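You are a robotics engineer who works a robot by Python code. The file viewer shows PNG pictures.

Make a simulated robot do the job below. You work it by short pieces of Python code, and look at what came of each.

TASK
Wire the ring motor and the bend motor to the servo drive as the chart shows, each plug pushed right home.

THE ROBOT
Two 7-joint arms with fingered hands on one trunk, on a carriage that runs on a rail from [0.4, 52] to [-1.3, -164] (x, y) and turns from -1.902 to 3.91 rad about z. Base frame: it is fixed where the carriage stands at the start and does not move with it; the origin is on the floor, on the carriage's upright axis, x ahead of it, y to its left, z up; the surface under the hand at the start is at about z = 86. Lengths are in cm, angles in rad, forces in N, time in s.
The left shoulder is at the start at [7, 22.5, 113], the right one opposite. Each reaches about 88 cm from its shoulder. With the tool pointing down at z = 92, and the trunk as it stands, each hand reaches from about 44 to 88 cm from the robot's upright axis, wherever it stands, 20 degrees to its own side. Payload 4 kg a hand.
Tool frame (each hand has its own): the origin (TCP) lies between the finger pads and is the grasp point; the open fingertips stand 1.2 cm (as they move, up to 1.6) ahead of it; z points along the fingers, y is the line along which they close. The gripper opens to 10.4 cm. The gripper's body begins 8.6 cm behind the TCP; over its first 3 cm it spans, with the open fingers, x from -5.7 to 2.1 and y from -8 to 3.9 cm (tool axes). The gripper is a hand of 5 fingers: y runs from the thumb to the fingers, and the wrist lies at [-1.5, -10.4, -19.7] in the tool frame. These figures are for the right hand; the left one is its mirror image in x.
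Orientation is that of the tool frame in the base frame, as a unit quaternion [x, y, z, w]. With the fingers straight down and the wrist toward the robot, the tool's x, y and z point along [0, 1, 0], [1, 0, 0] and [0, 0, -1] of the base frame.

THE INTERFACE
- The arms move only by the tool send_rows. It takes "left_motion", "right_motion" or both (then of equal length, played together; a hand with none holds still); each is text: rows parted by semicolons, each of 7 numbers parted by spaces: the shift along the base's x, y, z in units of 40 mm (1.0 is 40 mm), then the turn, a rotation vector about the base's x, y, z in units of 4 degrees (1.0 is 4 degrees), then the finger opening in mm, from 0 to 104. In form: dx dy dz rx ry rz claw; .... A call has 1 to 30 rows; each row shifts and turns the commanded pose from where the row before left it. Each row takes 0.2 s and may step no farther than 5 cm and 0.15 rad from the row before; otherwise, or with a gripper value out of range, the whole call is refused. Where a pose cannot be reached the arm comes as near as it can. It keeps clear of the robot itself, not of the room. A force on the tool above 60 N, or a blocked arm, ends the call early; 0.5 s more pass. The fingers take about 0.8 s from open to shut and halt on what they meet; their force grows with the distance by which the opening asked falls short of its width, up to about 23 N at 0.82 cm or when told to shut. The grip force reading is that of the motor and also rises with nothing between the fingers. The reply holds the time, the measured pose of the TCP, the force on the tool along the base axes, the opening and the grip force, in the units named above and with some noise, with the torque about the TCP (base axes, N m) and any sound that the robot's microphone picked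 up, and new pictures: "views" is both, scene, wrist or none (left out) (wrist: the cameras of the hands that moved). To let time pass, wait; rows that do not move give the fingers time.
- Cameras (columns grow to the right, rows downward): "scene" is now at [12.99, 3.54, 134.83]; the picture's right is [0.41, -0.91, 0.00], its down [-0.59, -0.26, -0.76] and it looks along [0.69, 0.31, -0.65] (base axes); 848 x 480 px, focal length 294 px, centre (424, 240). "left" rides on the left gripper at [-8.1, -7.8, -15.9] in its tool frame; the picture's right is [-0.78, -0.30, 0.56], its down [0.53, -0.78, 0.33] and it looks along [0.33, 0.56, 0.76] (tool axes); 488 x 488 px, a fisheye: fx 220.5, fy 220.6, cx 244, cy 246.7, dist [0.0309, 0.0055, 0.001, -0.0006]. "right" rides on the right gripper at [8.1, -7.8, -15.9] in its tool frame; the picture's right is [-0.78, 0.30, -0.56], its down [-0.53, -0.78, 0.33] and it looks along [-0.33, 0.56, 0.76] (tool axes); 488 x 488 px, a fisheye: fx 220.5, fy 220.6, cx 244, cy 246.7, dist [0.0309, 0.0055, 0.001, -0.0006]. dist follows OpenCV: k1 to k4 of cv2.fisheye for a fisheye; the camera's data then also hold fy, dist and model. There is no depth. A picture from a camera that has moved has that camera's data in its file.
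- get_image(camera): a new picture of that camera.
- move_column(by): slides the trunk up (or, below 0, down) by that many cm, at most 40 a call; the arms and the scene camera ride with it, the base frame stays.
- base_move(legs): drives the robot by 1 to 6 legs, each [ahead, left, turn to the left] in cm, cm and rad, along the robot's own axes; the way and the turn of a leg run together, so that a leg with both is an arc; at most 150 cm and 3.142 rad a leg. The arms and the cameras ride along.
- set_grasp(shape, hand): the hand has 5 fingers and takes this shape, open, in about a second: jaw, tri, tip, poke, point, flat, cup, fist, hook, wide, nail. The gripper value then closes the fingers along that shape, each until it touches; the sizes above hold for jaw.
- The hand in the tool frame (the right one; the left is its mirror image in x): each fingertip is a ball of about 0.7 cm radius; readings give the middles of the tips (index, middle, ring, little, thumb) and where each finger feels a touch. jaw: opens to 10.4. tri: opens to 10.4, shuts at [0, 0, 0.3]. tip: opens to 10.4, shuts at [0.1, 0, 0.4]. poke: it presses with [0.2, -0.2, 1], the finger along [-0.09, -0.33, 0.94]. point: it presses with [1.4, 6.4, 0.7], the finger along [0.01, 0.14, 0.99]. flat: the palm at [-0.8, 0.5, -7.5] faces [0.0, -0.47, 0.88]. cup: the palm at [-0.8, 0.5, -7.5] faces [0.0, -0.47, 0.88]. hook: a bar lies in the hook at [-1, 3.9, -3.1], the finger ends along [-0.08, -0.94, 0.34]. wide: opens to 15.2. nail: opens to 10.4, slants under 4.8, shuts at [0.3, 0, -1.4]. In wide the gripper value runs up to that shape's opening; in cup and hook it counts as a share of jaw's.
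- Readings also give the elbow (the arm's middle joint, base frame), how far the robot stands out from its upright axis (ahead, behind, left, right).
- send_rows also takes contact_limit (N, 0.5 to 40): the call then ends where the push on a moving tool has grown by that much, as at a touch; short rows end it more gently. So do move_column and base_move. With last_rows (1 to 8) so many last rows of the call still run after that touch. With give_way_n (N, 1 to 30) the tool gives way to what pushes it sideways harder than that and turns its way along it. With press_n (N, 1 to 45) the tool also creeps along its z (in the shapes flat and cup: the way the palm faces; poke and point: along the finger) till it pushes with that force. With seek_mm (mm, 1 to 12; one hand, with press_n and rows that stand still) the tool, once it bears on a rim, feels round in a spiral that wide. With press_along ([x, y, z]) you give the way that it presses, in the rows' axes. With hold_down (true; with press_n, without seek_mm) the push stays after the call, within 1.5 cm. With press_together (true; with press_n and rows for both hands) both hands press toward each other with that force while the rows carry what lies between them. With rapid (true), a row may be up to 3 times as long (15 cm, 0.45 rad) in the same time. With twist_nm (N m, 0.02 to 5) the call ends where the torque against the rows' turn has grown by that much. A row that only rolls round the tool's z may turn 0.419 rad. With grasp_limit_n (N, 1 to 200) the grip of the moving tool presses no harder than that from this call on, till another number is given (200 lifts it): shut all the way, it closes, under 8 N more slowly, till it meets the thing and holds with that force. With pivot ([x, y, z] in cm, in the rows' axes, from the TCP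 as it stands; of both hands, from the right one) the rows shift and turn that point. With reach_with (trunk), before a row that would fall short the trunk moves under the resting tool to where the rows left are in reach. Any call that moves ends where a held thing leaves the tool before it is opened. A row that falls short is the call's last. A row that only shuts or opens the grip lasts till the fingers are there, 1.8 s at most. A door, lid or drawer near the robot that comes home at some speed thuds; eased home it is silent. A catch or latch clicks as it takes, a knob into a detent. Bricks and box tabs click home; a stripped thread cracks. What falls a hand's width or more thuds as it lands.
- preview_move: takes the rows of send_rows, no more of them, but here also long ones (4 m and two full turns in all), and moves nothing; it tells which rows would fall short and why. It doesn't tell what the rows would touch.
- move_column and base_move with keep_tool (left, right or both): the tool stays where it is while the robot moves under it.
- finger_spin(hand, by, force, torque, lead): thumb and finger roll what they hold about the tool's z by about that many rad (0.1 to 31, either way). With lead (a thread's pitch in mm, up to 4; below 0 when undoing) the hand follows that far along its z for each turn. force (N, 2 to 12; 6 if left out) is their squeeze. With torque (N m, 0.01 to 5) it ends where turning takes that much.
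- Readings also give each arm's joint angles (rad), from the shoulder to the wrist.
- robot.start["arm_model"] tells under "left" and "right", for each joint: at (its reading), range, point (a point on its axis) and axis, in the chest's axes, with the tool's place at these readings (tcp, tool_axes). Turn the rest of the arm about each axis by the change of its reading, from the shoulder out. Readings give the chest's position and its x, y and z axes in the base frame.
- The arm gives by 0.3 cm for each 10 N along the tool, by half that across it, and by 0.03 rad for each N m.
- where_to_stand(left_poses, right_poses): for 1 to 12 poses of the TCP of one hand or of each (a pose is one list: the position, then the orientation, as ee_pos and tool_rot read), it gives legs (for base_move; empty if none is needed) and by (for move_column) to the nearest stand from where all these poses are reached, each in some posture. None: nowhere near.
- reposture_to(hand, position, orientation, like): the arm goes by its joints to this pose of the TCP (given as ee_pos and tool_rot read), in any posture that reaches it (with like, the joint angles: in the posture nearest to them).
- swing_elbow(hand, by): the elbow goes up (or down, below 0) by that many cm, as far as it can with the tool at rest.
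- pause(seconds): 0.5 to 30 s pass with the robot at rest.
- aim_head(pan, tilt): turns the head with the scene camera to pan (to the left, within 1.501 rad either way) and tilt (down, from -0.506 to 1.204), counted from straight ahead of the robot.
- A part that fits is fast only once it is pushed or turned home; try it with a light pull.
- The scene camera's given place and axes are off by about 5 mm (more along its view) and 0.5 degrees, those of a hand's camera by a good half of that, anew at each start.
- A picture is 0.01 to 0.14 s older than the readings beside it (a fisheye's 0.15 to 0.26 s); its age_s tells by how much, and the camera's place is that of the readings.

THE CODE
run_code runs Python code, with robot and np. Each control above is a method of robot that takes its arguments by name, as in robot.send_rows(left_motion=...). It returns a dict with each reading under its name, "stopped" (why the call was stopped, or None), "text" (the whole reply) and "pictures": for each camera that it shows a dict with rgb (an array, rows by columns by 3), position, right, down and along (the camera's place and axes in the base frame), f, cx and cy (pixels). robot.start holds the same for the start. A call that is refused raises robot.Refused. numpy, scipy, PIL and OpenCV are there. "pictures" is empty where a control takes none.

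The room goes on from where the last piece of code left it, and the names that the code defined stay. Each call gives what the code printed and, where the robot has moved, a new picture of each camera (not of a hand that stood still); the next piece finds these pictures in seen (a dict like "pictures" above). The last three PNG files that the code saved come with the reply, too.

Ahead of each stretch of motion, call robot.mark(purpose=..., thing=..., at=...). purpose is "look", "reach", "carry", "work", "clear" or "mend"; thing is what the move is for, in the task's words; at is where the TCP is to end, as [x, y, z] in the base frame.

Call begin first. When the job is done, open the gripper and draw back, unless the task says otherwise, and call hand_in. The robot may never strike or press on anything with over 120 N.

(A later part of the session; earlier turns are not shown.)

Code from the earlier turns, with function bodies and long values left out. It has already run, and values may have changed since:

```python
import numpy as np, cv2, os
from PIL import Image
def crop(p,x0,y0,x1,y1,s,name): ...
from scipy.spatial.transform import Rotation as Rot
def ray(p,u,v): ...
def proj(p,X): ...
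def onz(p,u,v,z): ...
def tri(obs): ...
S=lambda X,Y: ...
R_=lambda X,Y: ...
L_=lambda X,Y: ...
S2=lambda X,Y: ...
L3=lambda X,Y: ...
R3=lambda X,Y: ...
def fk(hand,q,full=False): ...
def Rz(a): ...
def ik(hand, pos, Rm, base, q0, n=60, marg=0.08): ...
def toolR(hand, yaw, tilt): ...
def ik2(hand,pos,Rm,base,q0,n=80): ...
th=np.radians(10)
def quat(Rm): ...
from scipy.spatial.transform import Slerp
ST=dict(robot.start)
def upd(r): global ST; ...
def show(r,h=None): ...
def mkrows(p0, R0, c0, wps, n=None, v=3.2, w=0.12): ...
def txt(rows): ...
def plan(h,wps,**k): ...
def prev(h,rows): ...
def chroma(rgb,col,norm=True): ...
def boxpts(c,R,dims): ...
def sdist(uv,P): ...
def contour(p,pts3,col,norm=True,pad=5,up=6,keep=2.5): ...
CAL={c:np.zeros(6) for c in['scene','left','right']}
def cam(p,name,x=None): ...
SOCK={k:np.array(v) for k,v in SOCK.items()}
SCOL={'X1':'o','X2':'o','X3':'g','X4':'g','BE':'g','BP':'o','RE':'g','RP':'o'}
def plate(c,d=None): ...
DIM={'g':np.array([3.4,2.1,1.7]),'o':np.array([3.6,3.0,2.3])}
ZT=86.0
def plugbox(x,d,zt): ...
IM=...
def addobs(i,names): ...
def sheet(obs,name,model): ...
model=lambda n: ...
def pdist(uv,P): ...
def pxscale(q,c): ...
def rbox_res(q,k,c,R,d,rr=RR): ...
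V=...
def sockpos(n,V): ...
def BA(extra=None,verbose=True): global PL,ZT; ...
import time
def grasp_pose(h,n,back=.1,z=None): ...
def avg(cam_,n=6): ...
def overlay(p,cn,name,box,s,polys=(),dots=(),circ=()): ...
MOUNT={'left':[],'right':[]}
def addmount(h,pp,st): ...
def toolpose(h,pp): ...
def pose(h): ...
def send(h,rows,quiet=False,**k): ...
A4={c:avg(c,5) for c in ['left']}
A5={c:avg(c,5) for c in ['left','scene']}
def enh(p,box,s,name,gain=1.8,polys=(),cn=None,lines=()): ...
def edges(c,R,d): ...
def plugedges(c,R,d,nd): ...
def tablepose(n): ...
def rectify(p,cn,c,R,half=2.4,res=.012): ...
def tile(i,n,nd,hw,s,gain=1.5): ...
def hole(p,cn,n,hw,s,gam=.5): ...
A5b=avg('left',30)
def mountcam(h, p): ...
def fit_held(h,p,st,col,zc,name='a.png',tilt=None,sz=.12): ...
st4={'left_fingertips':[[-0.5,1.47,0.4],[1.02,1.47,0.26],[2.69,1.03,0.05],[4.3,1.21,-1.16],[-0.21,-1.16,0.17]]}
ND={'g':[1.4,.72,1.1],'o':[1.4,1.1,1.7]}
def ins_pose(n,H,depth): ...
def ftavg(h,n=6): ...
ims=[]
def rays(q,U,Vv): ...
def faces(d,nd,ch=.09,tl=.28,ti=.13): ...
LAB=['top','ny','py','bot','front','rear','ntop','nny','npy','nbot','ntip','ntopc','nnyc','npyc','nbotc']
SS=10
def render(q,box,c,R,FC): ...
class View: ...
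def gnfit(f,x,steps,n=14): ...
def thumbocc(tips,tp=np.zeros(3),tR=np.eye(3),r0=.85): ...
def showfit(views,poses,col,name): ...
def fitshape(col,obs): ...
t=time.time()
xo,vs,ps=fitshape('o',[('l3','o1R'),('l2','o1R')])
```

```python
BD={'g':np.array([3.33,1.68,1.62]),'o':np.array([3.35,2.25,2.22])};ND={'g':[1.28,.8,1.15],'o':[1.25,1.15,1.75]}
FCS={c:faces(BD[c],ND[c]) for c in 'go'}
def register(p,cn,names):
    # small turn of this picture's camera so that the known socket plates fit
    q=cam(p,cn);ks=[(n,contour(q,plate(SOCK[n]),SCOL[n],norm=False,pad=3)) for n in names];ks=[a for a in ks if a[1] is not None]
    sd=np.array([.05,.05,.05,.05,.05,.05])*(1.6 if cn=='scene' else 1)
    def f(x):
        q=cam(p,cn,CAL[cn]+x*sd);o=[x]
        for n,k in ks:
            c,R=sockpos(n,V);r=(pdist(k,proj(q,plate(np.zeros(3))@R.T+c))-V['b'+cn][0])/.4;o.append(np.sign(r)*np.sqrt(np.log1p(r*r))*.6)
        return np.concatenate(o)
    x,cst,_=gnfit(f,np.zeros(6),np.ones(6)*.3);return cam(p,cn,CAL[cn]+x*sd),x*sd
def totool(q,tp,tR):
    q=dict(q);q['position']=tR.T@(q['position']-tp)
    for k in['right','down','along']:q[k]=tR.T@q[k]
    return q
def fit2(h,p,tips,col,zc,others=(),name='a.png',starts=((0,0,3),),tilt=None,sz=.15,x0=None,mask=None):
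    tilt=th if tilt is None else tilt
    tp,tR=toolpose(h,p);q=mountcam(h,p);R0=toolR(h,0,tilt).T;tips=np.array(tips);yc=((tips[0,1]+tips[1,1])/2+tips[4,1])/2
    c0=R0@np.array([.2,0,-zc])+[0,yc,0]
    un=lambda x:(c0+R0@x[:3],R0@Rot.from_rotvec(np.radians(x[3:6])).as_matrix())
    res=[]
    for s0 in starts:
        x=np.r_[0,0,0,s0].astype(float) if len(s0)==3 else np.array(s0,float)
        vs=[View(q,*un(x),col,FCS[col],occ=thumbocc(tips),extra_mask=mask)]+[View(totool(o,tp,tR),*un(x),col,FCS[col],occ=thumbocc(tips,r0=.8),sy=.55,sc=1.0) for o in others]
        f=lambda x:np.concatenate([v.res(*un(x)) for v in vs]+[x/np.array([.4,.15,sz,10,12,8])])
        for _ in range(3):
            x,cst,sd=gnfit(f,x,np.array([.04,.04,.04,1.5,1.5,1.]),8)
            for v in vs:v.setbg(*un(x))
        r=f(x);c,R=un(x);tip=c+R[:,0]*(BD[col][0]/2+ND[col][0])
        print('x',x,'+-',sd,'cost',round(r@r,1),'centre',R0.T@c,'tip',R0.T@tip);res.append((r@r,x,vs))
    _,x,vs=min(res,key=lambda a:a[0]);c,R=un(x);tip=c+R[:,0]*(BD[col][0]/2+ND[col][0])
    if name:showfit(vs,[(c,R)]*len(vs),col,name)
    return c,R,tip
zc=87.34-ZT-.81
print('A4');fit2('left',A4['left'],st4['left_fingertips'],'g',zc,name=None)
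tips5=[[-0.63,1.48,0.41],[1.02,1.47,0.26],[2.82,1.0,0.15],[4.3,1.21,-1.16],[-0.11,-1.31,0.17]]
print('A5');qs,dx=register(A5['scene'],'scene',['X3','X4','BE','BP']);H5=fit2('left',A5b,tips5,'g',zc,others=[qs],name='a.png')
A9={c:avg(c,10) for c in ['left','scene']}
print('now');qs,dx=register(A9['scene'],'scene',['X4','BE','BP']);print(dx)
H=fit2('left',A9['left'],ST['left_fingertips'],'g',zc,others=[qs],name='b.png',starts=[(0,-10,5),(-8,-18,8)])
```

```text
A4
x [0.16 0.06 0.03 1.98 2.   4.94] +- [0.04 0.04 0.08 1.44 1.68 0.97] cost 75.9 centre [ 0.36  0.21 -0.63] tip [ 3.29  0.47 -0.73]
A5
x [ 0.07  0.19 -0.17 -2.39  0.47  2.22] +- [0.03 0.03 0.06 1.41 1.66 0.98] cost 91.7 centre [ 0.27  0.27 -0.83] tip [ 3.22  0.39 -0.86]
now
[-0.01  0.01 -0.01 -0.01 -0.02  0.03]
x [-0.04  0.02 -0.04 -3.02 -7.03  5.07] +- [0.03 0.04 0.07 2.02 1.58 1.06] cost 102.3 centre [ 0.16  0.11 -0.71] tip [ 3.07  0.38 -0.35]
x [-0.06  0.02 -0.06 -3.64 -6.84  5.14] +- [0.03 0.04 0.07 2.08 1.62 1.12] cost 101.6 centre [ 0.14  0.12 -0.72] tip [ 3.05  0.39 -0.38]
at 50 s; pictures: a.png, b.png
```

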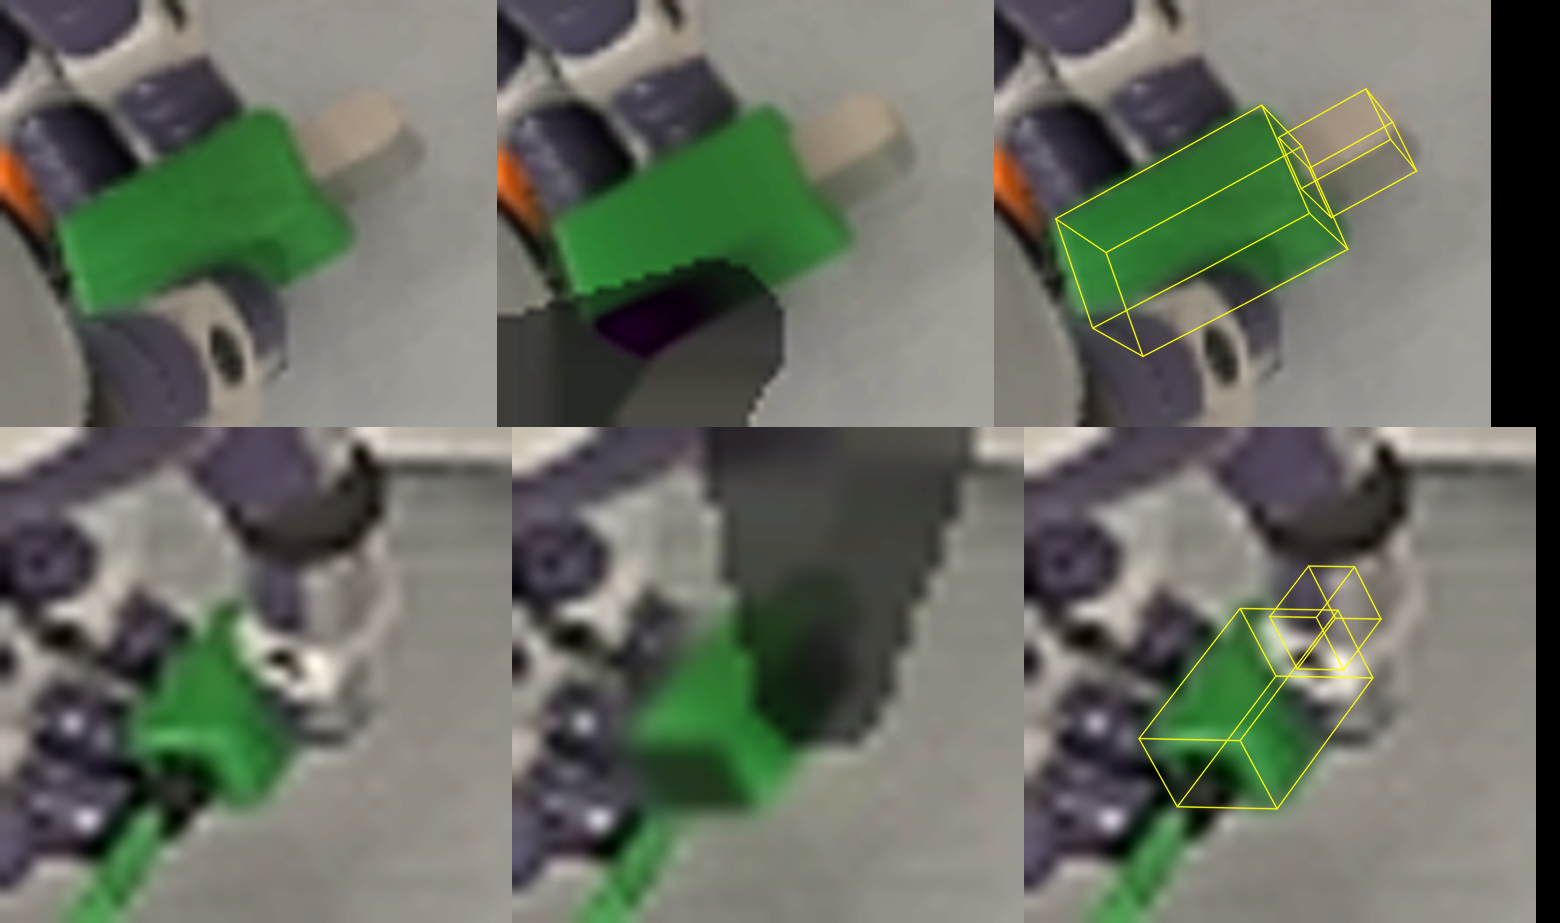

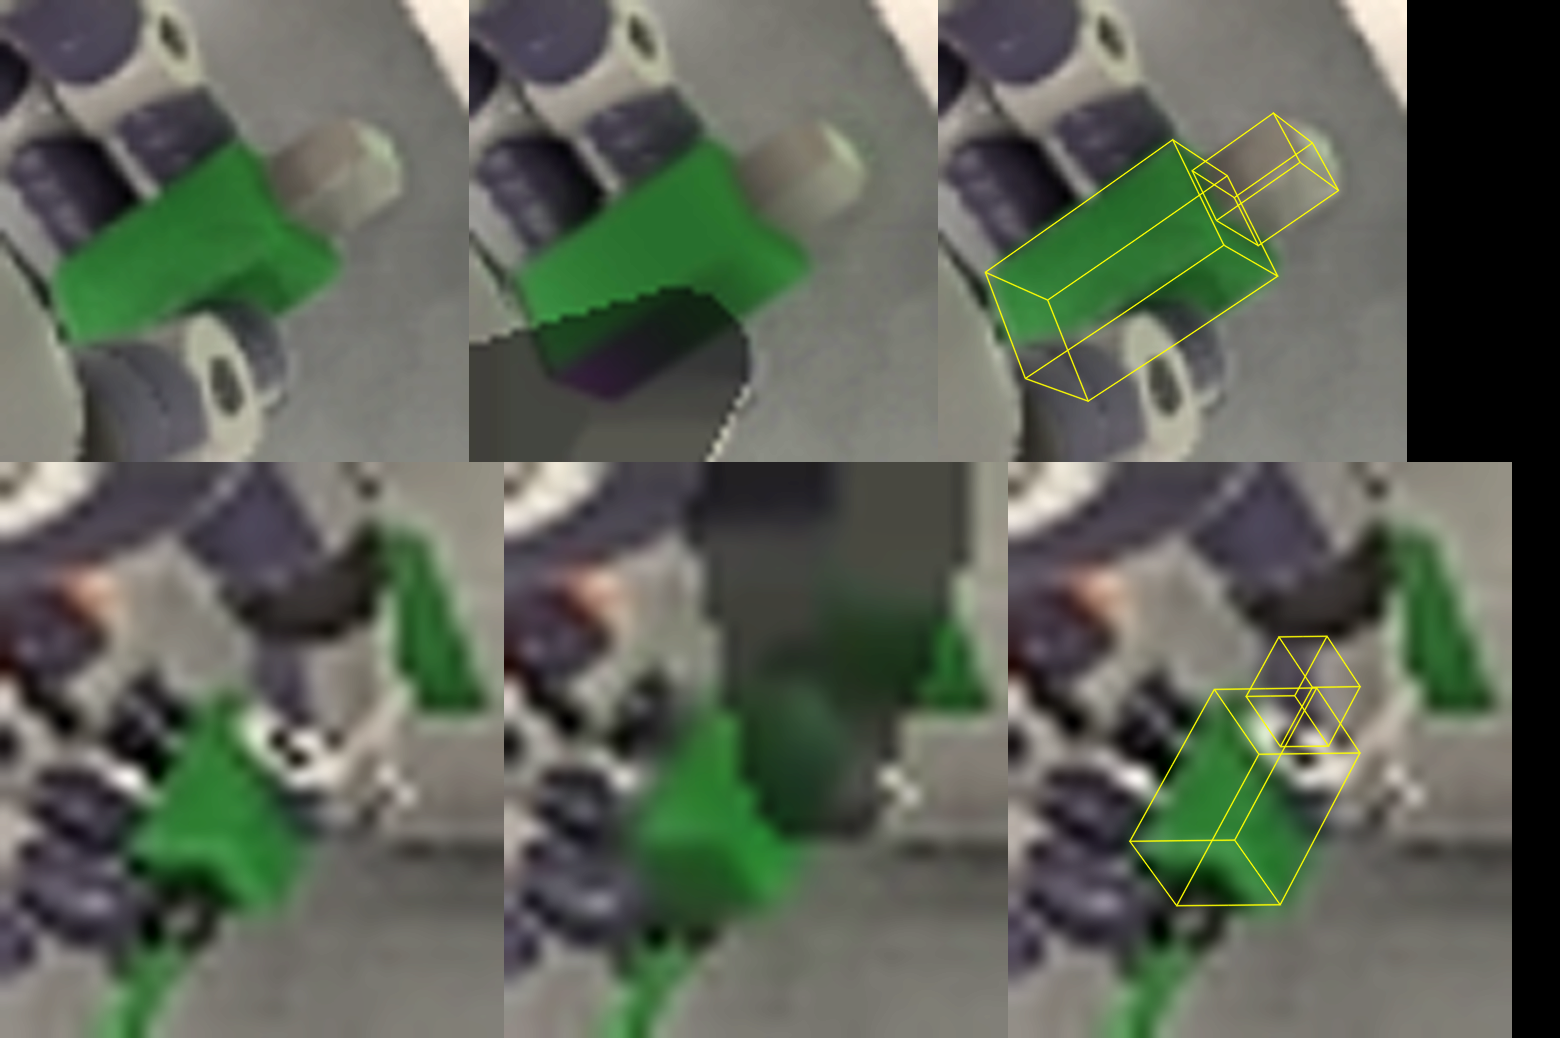

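```python
def tipnow(h,H,n):
    tp,tR=pose(h);return tp+tR@H[2]-SOCK[n],Rot.from_matrix(tR@H[1]).as_euler('xyz',degrees=True)
p2,R2=ins_pose('X3',H,-.5);p2=p2+[0,0,-.05];print(p2)
p,R=pose('left')
rows=mkrows(p,R,9,[(p2,R2,9)],n=5)
r=send('left',rows,quiet=True);print(tipnow('left',H,'X3'))
robot.mark(purpose='work',thing='green plug into X3',at=ins_pose('X3',H,1.3)[0].tolist())
r=send('left',[[.12/4,0,0,0,0,0,9]]*12,contact_limit=3.5);print(tipnow('left',H,'X3'))
A10={c:avg(c,5) for c in ['left','scene']}
enh(A10['left'],(212,245,302,320),11,'a.png')
```

```text
[73.03 35.2  91.38]
(array([-0.51,  0.07,  0.03]), array([-0.  , -0.26, -0.57]))
t 52.7 stopped: stopped in row 6 (left hand): the force on the tool changed by as much as was asked; the commanded pose now lies on the row's line, as far along as the tool got | base [-0.13, -11.94, -0.326] chest [-0.08, -11.88, 121.64]
left pos [73.31, 35.28, 91.44] rot [0.051, 0.998, 0.028, 0.029] F [-1.3, 0.4, -0.2] T [0.01, -0.02, -0.01] w 1.42 g 14.5
   q [0.876, 0.993, -0.702, 1.028, 0.426, -1.606, 1.656] elb [37.76, 28.48, 110.84] tips [[-0.73, 1.58, 0.37], [1.13, 1.42, 0.3], [2.82, 0.78, -0.07], [4.28, 1.11, -1.19], [-0.1, -1.31, 0.16]]
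   extra {'left_touch': [[-0.64, 0.99, 0.46], [1.14, 1.02, 0.34], [2.74, 0.32, 0.37], None, [-0.08, -0.75, 0.16]], "left joints allow a turn about the tool's z of": [2.443, -0.524], 'stopped in row 6 (left hand)': "the force on the tool changed by as much as was asked; the commanded pose now lies on the row's line, as far along as the tool got"}
   fine [73.2  35.26 91.35]
(array([-0.33,  0.06, -0.08]), array([-0.06, -0.06, -0.46]))
at 53 s; pictures: scene, left, a.png
```

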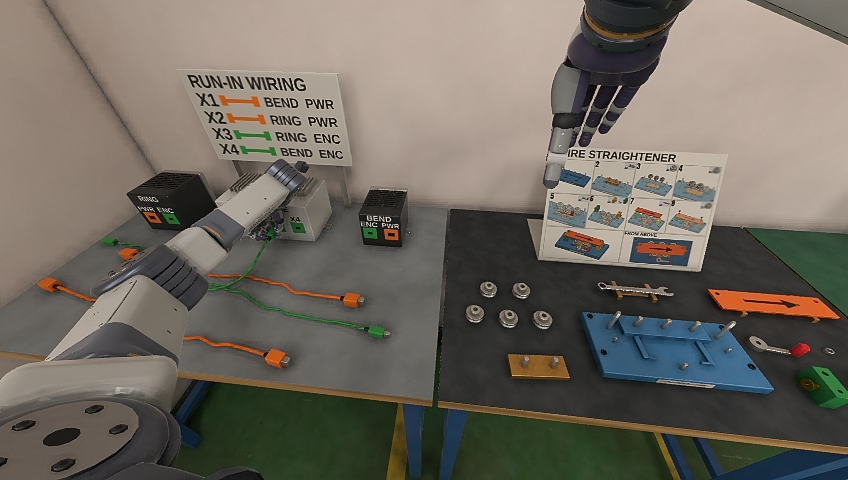

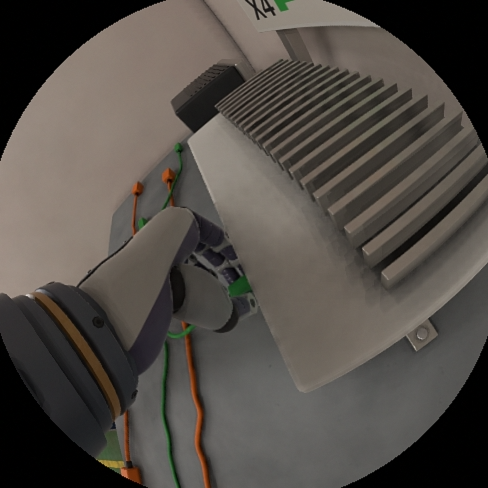

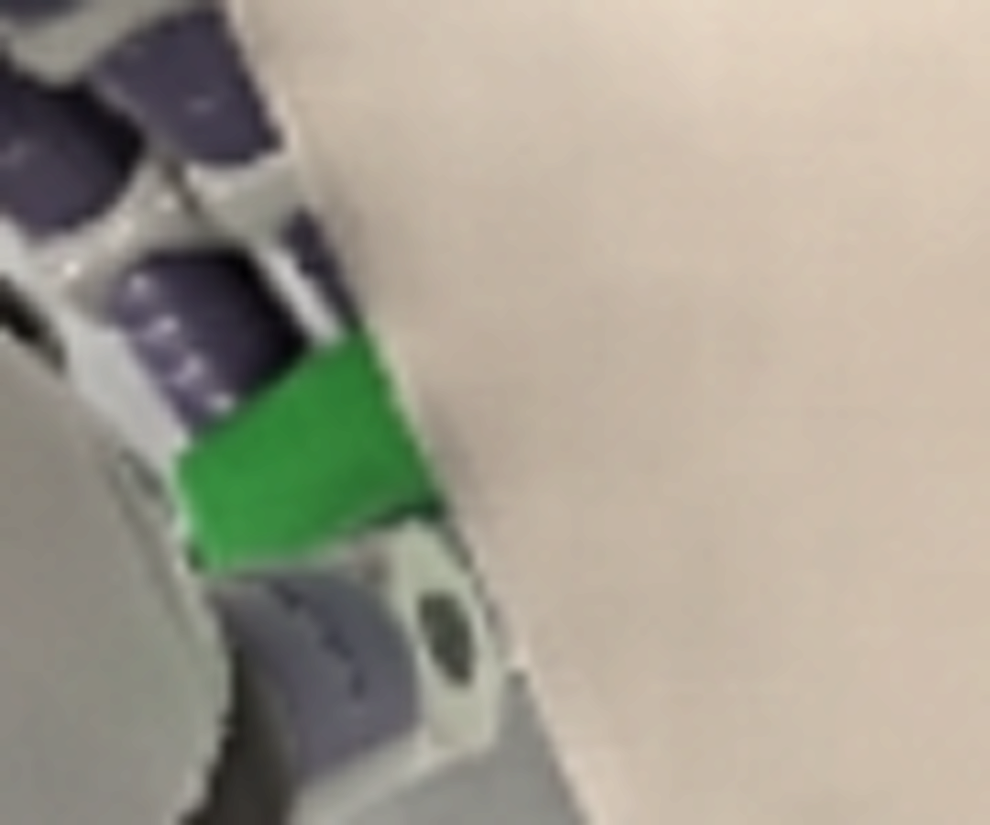

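```python
robot.mark(purpose='mend',thing='green plug, feel for the mouth of X3',at=[73.3,35.25,91.35])
cur=np.zeros(2);LOG=[]
def peck(h,dy,dz,claw,back=.4,n=11):
    global cur
    d=np.array([dy,dz])-cur;cur=np.array([dy,dz])
    send(h,[[-back/4,0,0,0,0,0,claw],[0,d[0]/4,d[1]/4,0,0,0,claw]],quiet=True)
    r=send(h,[[.12/4,0,0,0,0,0,claw]]*n,quiet=True,contact_limit=3.5)
    t=tipnow(h,H,'X3')[0];LOG.append((dy,dz,r[h+'_ee_pos'],t))
    print((dy,dz),'ee',r[h+'_ee_pos'],'tip',t,'F',r[h+'_ft_force'],(r['stopped'] or 'free')[:18]);return r
for dy,dz in[(0,-.2),(0,-.42),(0,.22),(0,.45)]:
    r=peck('left',dy,dz,9)
    if r['left_ee_pos'][0]>73.8:break
```

```text
(0, -0.2) ee [73.38, 35.27, 91.18] tip [-0.16  0.09 -0.18] F [-2.9, 0.2, -0.8] stopped in row 6 (
(0, -0.42) ee [73.33, 35.34, 90.96] tip [-0.1   0.04 -0.46] F [-0.1, 0.6, 0.2] stopped in row 6 (
(0, 0.22) ee [73.46, 35.39, 91.64] tip [-0.14 -0.02  0.18] F [-1.4, 0.0, -0.1] stopped in row 6 (
(0, 0.45) ee [73.31, 35.4, 91.76] tip [-0.1   0.08  0.37] F [-2.0, 0.9, -0.7] stopped in row 6 (
at 63 s; pictures: scene, left
```

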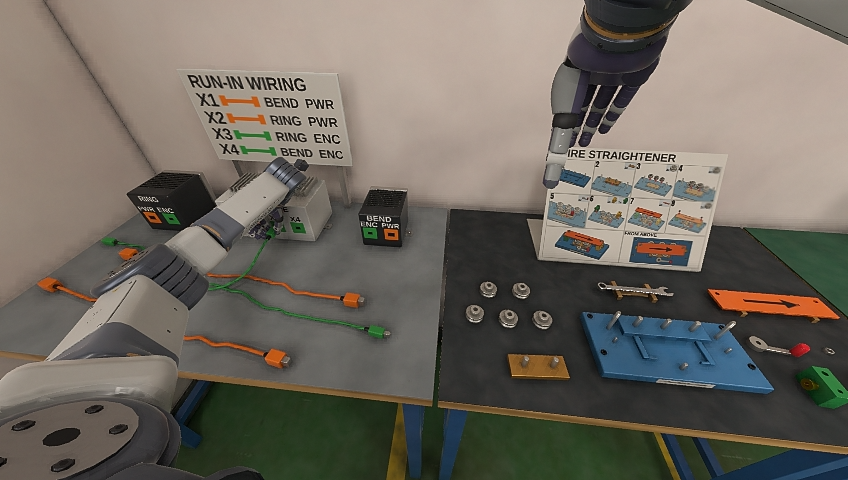

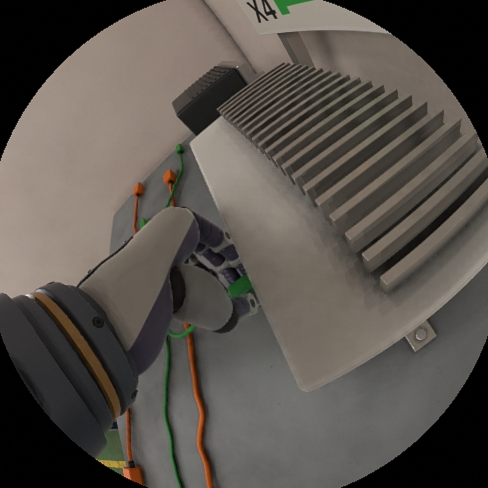

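```python
for dy,dz in[(-.22,.18),(-.22,0),(-.22,-.18),(.18,0)]:
    r=peck('left',dy,dz,9,back=.35)
    if r['left_ee_pos'][0]>73.8:break
```

```text
(-0.22, 0.18) ee [73.35, 35.09, 91.55] tip [-0.13 -0.27  0.11] F [-1.1, -0.3, -0.8] stopped in row 6 (
(-0.22, 0) ee [73.36, 35.06, 91.42] tip [-0.16 -0.17  0.04] F [-2.0, 0.6, -0.5] stopped in row 6 (
(-0.22, -0.18) ee [73.32, 35.1, 91.22] tip [-0.13 -0.21 -0.14] F [-1.9, -0.2, -0.8] stopped in row 6 (
(0.18, 0) ee [73.4, 35.53, 91.39] tip [-0.17  0.21 -0.12] F [-2.1, 0.4, -1.0] stopped in row 7 (
at 73 s; pictures: scene, left
```

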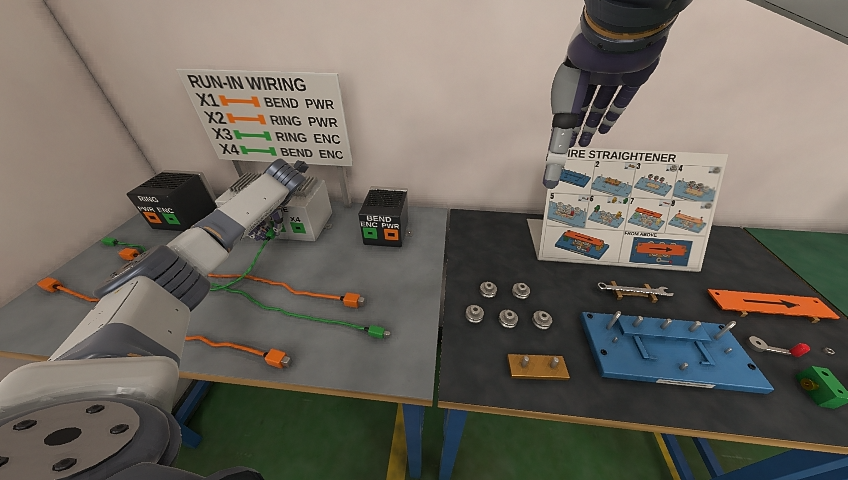

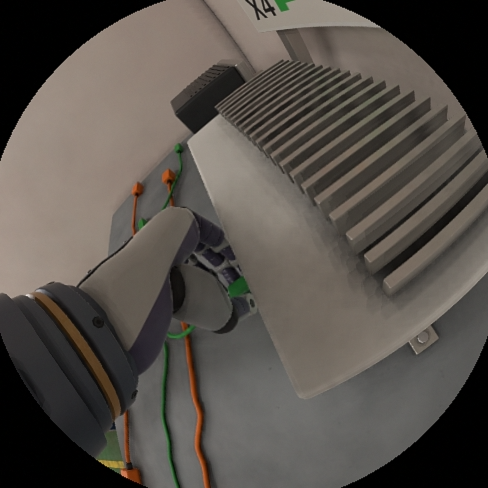

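```python
def Rx(a): return Rot.from_euler('x',a).as_matrix()
def toolRR(h,yaw,tilt,roll): return Rz(yaw)@Rx(-roll if h=='left' else roll)@toolR(h,0,tilt)
ph=np.radians(85);t15=np.radians(15)
def insp(n,back=1.9): return SOCK[n]+[-back,0,0]
seq=[('X3',insp('X3'),toolRR('left',0,t15,ph)),('o1R',[55.7,8.3,87.5],toolR('left',-1.67,t15)),('BP',insp('BP'),toolRR('left',0,t15,ph)),('g2R',[48.1,.7,87.4],toolR('left',-1.74,t15)),('BE',insp('BE'),toolRR('left',0,t15,ph)),('o2R',[40.1,19.1,87.5],toolR('left',-1.78,t15)),('X2',insp('X2'),toolRR('left',0,t15,ph))]
def track(h,q,A,B,base,n=6):
    sl=Slerp([0,1],Rot.from_matrix([A[1],B[1]]));mm=9;em=0
    for u in np.linspace(0,1,n+1)[1:]:
        q,e,P,m=ik2(h,np.array(A[0])*(1-u)+np.array(B[0])*u+[0,0,6*np.sin(np.pi*u)],sl(u).as_matrix(),base,q,n=35);mm=min(mm,m);em=max(em,e)
    return q,em,P,mm
for base in [(-12,-.326,121.6),(0,-.326,121.6),(5,-.326,121.6),(10,-.326,121.6),(0,-.15,121.6)]:
    print(base);q=ST['left_joint angles'];A=pose('left')
    for nm,p,R in seq:
        q,e,P,m=track('left',q,A,(p,R),base);A=(p,R)
        print('  ',nm,q,round(e,3),'elb',P[3].round(0),'wr',P[5].round(0),'m',round(m,2))
```

```text
(-12, -0.326, 121.6)
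   X3 [ 0.82  1.02 -0.08  0.36  1.47 -1.75  1.25] 0.28 elb [ 37.  30. 111.] wr [ 63.  48. 106.] m 0.03
   o1R [-0.22  1.37 -0.16  2.08  0.78 -0.74  1.09] 3.433 elb [ 25.  38. 114.] wr [ 46.  16. 106.] m 0.03
   BP [ 0.63  0.83 -0.42  1.08  1.68 -1.21  1.9 ] 0.0 elb [ 36.  25. 104.] wr [ 68.  20. 103.] m 0.56
   g2R [ 0.2   1.38 -0.73  2.33  0.47 -0.88  1.43] 0.0 elb [ 27.  38. 114.] wr [ 39.   9. 106.] m 0.18
   BE [ 0.63  0.88 -0.37  0.97  1.73 -1.29  1.76] 0.0 elb [ 36.  27. 105.] wr [ 68.  26. 103.] m 0.33
   o2R [-0.61  0.32  0.9   2.28  1.11 -1.4  -0.15] 0.0 elb [ 1. 24. 95.] wr [ 31.  28. 106.] m 0.23
   X2 [ 0.81  1.09 -0.08  0.36  1.5  -1.83  1.21] 0.435 elb [ 35.  32. 112.] wr [ 60.  51. 109.] m 0.03
(0, -0.326, 121.6)
   X3 [ 1.13  0.84 -0.46  0.06  1.59 -1.58  1.15] 0.019 elb [ 43.  35. 113.] wr [ 69.  52. 104.] m 0.03
   o1R [ 2.94 -0.37 -0.55  0.06  1.54 -1.96 -2.97] 3.862 elb [ 14.   5. 153.] wr [ 16.  -8. 182.] m 0.03
   BP [ 2.94 -0.37 -0.66  0.06  1.47 -1.89 -2.97] 3.687 elb [ 14.   5. 153.] wr [ 16.  -8. 182.] m 0.03
   g2R [ 2.94 -0.37 -0.72  0.06  1.45 -1.74 -2.97] 3.852 elb [ 14.   5. 152.] wr [ 16.  -8. 182.] m 0.03
   BE [ 2.94 -0.37 -0.6   0.06  1.6  -1.74 -2.97] 3.474 elb [ 14.   5. 153.] wr [ 16.  -8. 182.] m 0.03
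   o2R [ 2.94 -0.37 -0.65  0.06  1.58 -1.94 -2.97] 3.86 elb [ 14.   5. 153.] wr [ 16.  -8. 182.] m 0.03
   X2 [ 2.94 -0.37 -0.71  0.06  1.54 -1.98 -2.97] 3.842 elb [ 14.   5. 152.] wr [ 16.  -8. 182.] m 0.03
(5, -0.326, 121.6)
   X3 [ 0.78  0.93 -0.45  0.59  1.82 -1.44  1.48] 0.0 elb [ 38.  44. 108.] wr [ 68.  53. 103.] m 0.26
   o1R [ 0.63  0.98 -0.96  2.09  0.51 -1.16  1.36] 0.0 elb [ 35.  46. 106.] wr [ 46.  16. 106.] m 0.42
   BP [ 0.75  0.6  -0.59  1.17  1.44 -1.06  2.2 ] 0.0 elb [ 39.  35. 102.] wr [ 68.  20. 103.] m 0.54
   g2R [ 0.75  0.82 -1.2   2.21  0.37 -1.35  1.54] 0.0 elb [ 38.  41. 104.] wr [ 39.   9. 106.] m 0.3
   BE [ 0.72  0.72 -0.58  1.17  1.57 -1.08  2.11] 0.0 elb [ 38.  39. 103.] wr [ 68.  26. 103.] m 0.39
   o2R [ 0.11  1.59 -0.9   2.48  0.13 -0.82  1.76] 0.11 elb [ 26.  56. 121.] wr [ 32.  29. 105.] m 0.03
   X2 [ 1.1   0.86 -0.34  0.06  1.5  -1.6   1.17] 0.052 elb [ 42.  41. 113.] wr [ 67.  58. 103.] m 0.03
(10, -0.326, 121.6)
   X3 [ 0.7   0.94 -0.47  0.82  1.85 -1.33  1.63] 0.0 elb [ 36.  50. 107.] wr [ 68.  53. 103.] m 0.22
   o1R [ 0.76  0.86 -1.1   2.04  0.47 -1.24  1.44] 0.0 elb [ 38.  47. 105.] wr [ 46.  16. 106.] m 0.47
   BP [ 0.76  0.46 -0.53  1.14  1.29 -1.09  2.25] 0.0 elb [ 40.  35. 100.] wr [ 68.  20. 103.] m 0.58
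   g2R [ 0.83  0.67 -1.27  2.12  0.35 -1.41  1.59] 0.0 elb [ 40.  41. 103.] wr [ 39.   9. 106.] m 0.39
   BE [ 0.73  0.6  -0.53  1.17  1.42 -1.09  2.18] 0.0 elb [ 39.  40. 101.] wr [ 68.  26. 103.] m 0.46
   o2R [ 0.18  1.32 -0.87  2.48  0.23 -1.07  1.58] 0.122 elb [ 27.  59. 112.] wr [ 33.  28. 105.] m 0.03
   X2 [ 0.8   0.9  -0.34  0.53  1.71 -1.49  1.44] 0.0 elb [ 38.  49. 108.] wr [ 68.  59. 103.] m 0.12
(0, -0.15, 121.6)
   X3 [ 1.2   0.64 -0.58  0.06  1.6  -1.55  1.22] 0.099 elb [ 40.  36. 113.] wr [ 66.  52. 104.] m 0.03
   o1R [ 2.94 -0.37 -0.79  0.06  1.4  -1.86 -2.97] 3.861 elb [ 13.   7. 152.] wr [ 17.  -5. 182.] m 0.03
   BP [ 2.94 -0.37 -0.68  0.06  1.53 -1.71 -2.97] 3.5 elb [ 13.   7. 152.] wr [ 17.  -5. 182.] m 0.03
   g2R [ 2.94 -0.37 -0.62  0.06  1.61 -1.84 -2.97] 3.789 elb [ 13.   7. 153.] wr [ 17.  -5. 182.] m 0.03
   BE [ 2.94 -0.37 -0.66  0.06  1.59 -1.96 -2.97] 3.626 elb [ 13.   7. 153.] wr [ 17.  -5. 182.] m 0.03
   o2R [ 2.94 -0.37 -0.84  0.06  1.43 -1.94 -2.97] 3.892 elb [ 13.   7. 152.] wr [ 17.  -6. 182.] m 0.03
   X2 [ 2.94 -0.37 -0.88  0.06  1.4  -1.8  -2.97] 3.654 elb [ 13.   7. 152.] wr [ 17.  -6. 182.] m 0.03
at 73 s; pictures: none, as the robot has not moved
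```

```python
robot.mark(purpose='mend',thing='green plug, to be rolled a quarter turn for X3',at=[66.5,35.3,92.5])
p,R=pose('left')
rows=mkrows(p,R,9,[(p+[-2,0,.3],R,6),([66.5,35.3,93],toolRR('left',0,t15,np.radians(15)),5)],v=1.8)
r=send('left',rows)
a=-ST['robot x, y, heading'][2]
r=upd(robot.base_move(legs=[[-32*np.sin(a)+.25,32*np.cos(a),0]],keep_tool='left'));show(r)
```

```text
t 74.9 stopped: None | base [-0.13, -11.94, -0.326] chest [0.09, -11.94, 121.73]
left pos [66.58, 35.39, 93.04] rot [-0.018, 0.983, -0.128, 0.131] F [0.4, -0.1, -1.3] T [-0.01, -0.02, -0.02] w 1.35 g 22.8
   q [0.353, 1.34, -0.346, 1.443, 0.913, -1.466, 1.997] elb [28.41, 36.96, 114.47] tips [[-0.69, 1.51, 0.43], [1.07, 1.36, 0.41], [2.67, 0.75, -0.01], [4.28, 1.11, -1.19], [-0.18, -1.21, 0.17]]
   extra {'left_touch': [[-0.7, 1.12, 0.38], [1.0, 0.95, 0.27], [2.7, 0.32, 0.23], None, [-0.08, -0.71, 0.26]], "left joints allow a turn about the tool's z of": [2.094, -1.396]}
   fine [66.57 35.41 92.95]
t 82.0 stopped: None | base [0.12, 19.84, -0.331] chest [0.1, 20.33, 121.83]
left pos [66.62, 35.58, 93.08] rot [-0.018, 0.983, -0.128, 0.13] F [-0.4, 0.2, -0.3] T [-0.01, 0.0, -0.03] w 1.34 g 22.0
   q [0.841, 0.759, -0.749, 1.656, 0.62, -2.011, 2.466] elb [39.89, 53.95, 105.83] tips [[-0.73, 1.43, 0.48], [1.14, 1.42, 0.27], [2.67, 0.75, -0.01], [4.28, 1.11, -1.19], [-0.1, -1.28, 0.24]]
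right pos [47.58, 7.35, 128.6] rot [0.812, 0.583, 0.001, 0.001] F [0.3, -1.1, 0.5] T [0.02, 0.01, 0.01] w 10.36 g 0.0
   q [2.028, 0.237, -1.278, 1.655, -1.737, 1.831, -1.773] elb [25.91, -18.44, 137.33] tips [[0.6, 5.84, 0.37], [-1.08, 5.88, 0.4], [-2.85, 5.86, 0.01], [-4.32, 5.78, -1.87], [0.01, -5.95, 0.19]]
   extra {'left_touch': [[-0.72, 1.05, 0.38], [1.08, 0.91, 0.27], [2.64, 0.28, 0.34], None, [-0.01, -0.82, 0.24]]}
at 82 s; pictures: scene, right, left
```

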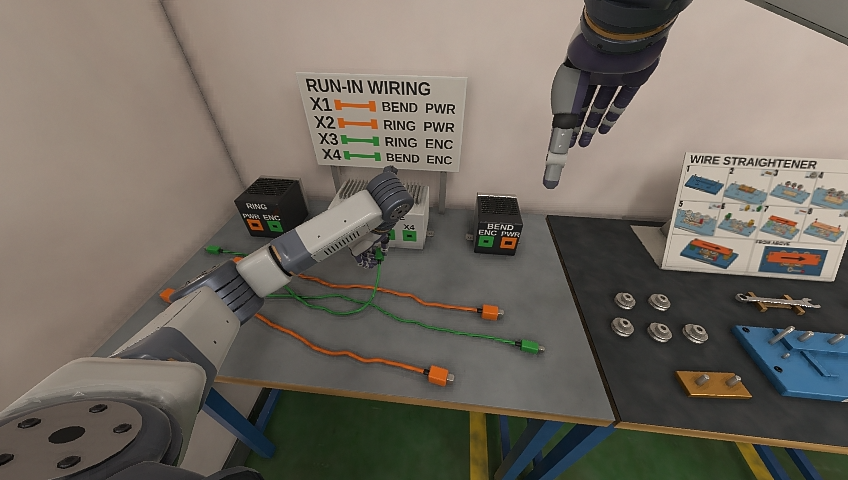

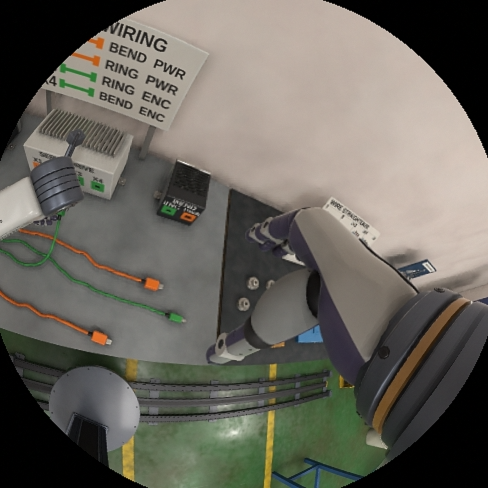

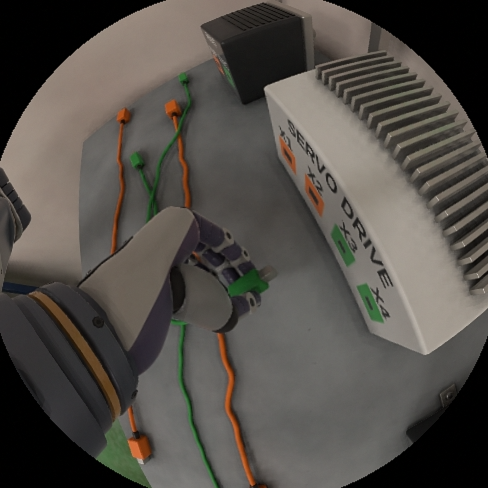

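```python
B0={c:avg(c,5) for c in ['scene','left','right']}
robot.mark(purpose='carry',thing='green plug to X3, nose flat',at=[74.6,35.3,90.7])
rows=plan('left',[([67.8,35.9,92.3],toolRR('left',0,t15,ph),5)],w=.12)
prev('left',rows)
r=send('left',rows)
B1={c:avg(c,8) for c in ['scene','left','right']}
crop(B1['scene'],260,160,440,340,7,'a.png');crop(B1['left'],150,150,400,400,5,'b.png');crop(B1['right'],0,110,150,270,7,'c.png')
```

```text
13 rows: every row is in reach
left fingertips at the last pose, as now bent (base frame): [[68.5, 35.9, 91.0], [66.7, 35.6, 91.0], [65.1, 35.4, 91.5], [63.2, 36.2, 91.3], [67.8, 35.7, 93.7]]
t 85.0 stopped: None | base [0.11, 19.85, -0.331] chest [0.08, 20.35, 121.83]
left pos [67.64, 36.09, 92.39] rot [-0.087, 0.73, -0.67, 0.098] F [-0.4, -0.6, 0.0] T [-0.02, -0.03, -0.06] w 1.34 g 22.4
   q [0.284, 0.803, -0.003, 1.443, 1.513, -1.332, 2.035] elb [29.71, 59.62, 99.69] tips [[-0.73, 1.43, 0.48], [1.14, 1.42, 0.27], [2.67, 0.75, -0.01], [4.28, 1.11, -1.19], [-0.1, -1.28, 0.24]]
   extra {'left_touch': [[-0.72, 1.05, 0.4], [0.98, 0.93, 0.27], [2.62, 0.27, 0.27], None, [-0.07, -0.88, 0.28]], "left joints allow a turn about the tool's z of": [3.142, -1.396]}
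   fine [67.55 36.05 92.33]
at 87 s; pictures: scene, left, a.png, b.png, c.png
```

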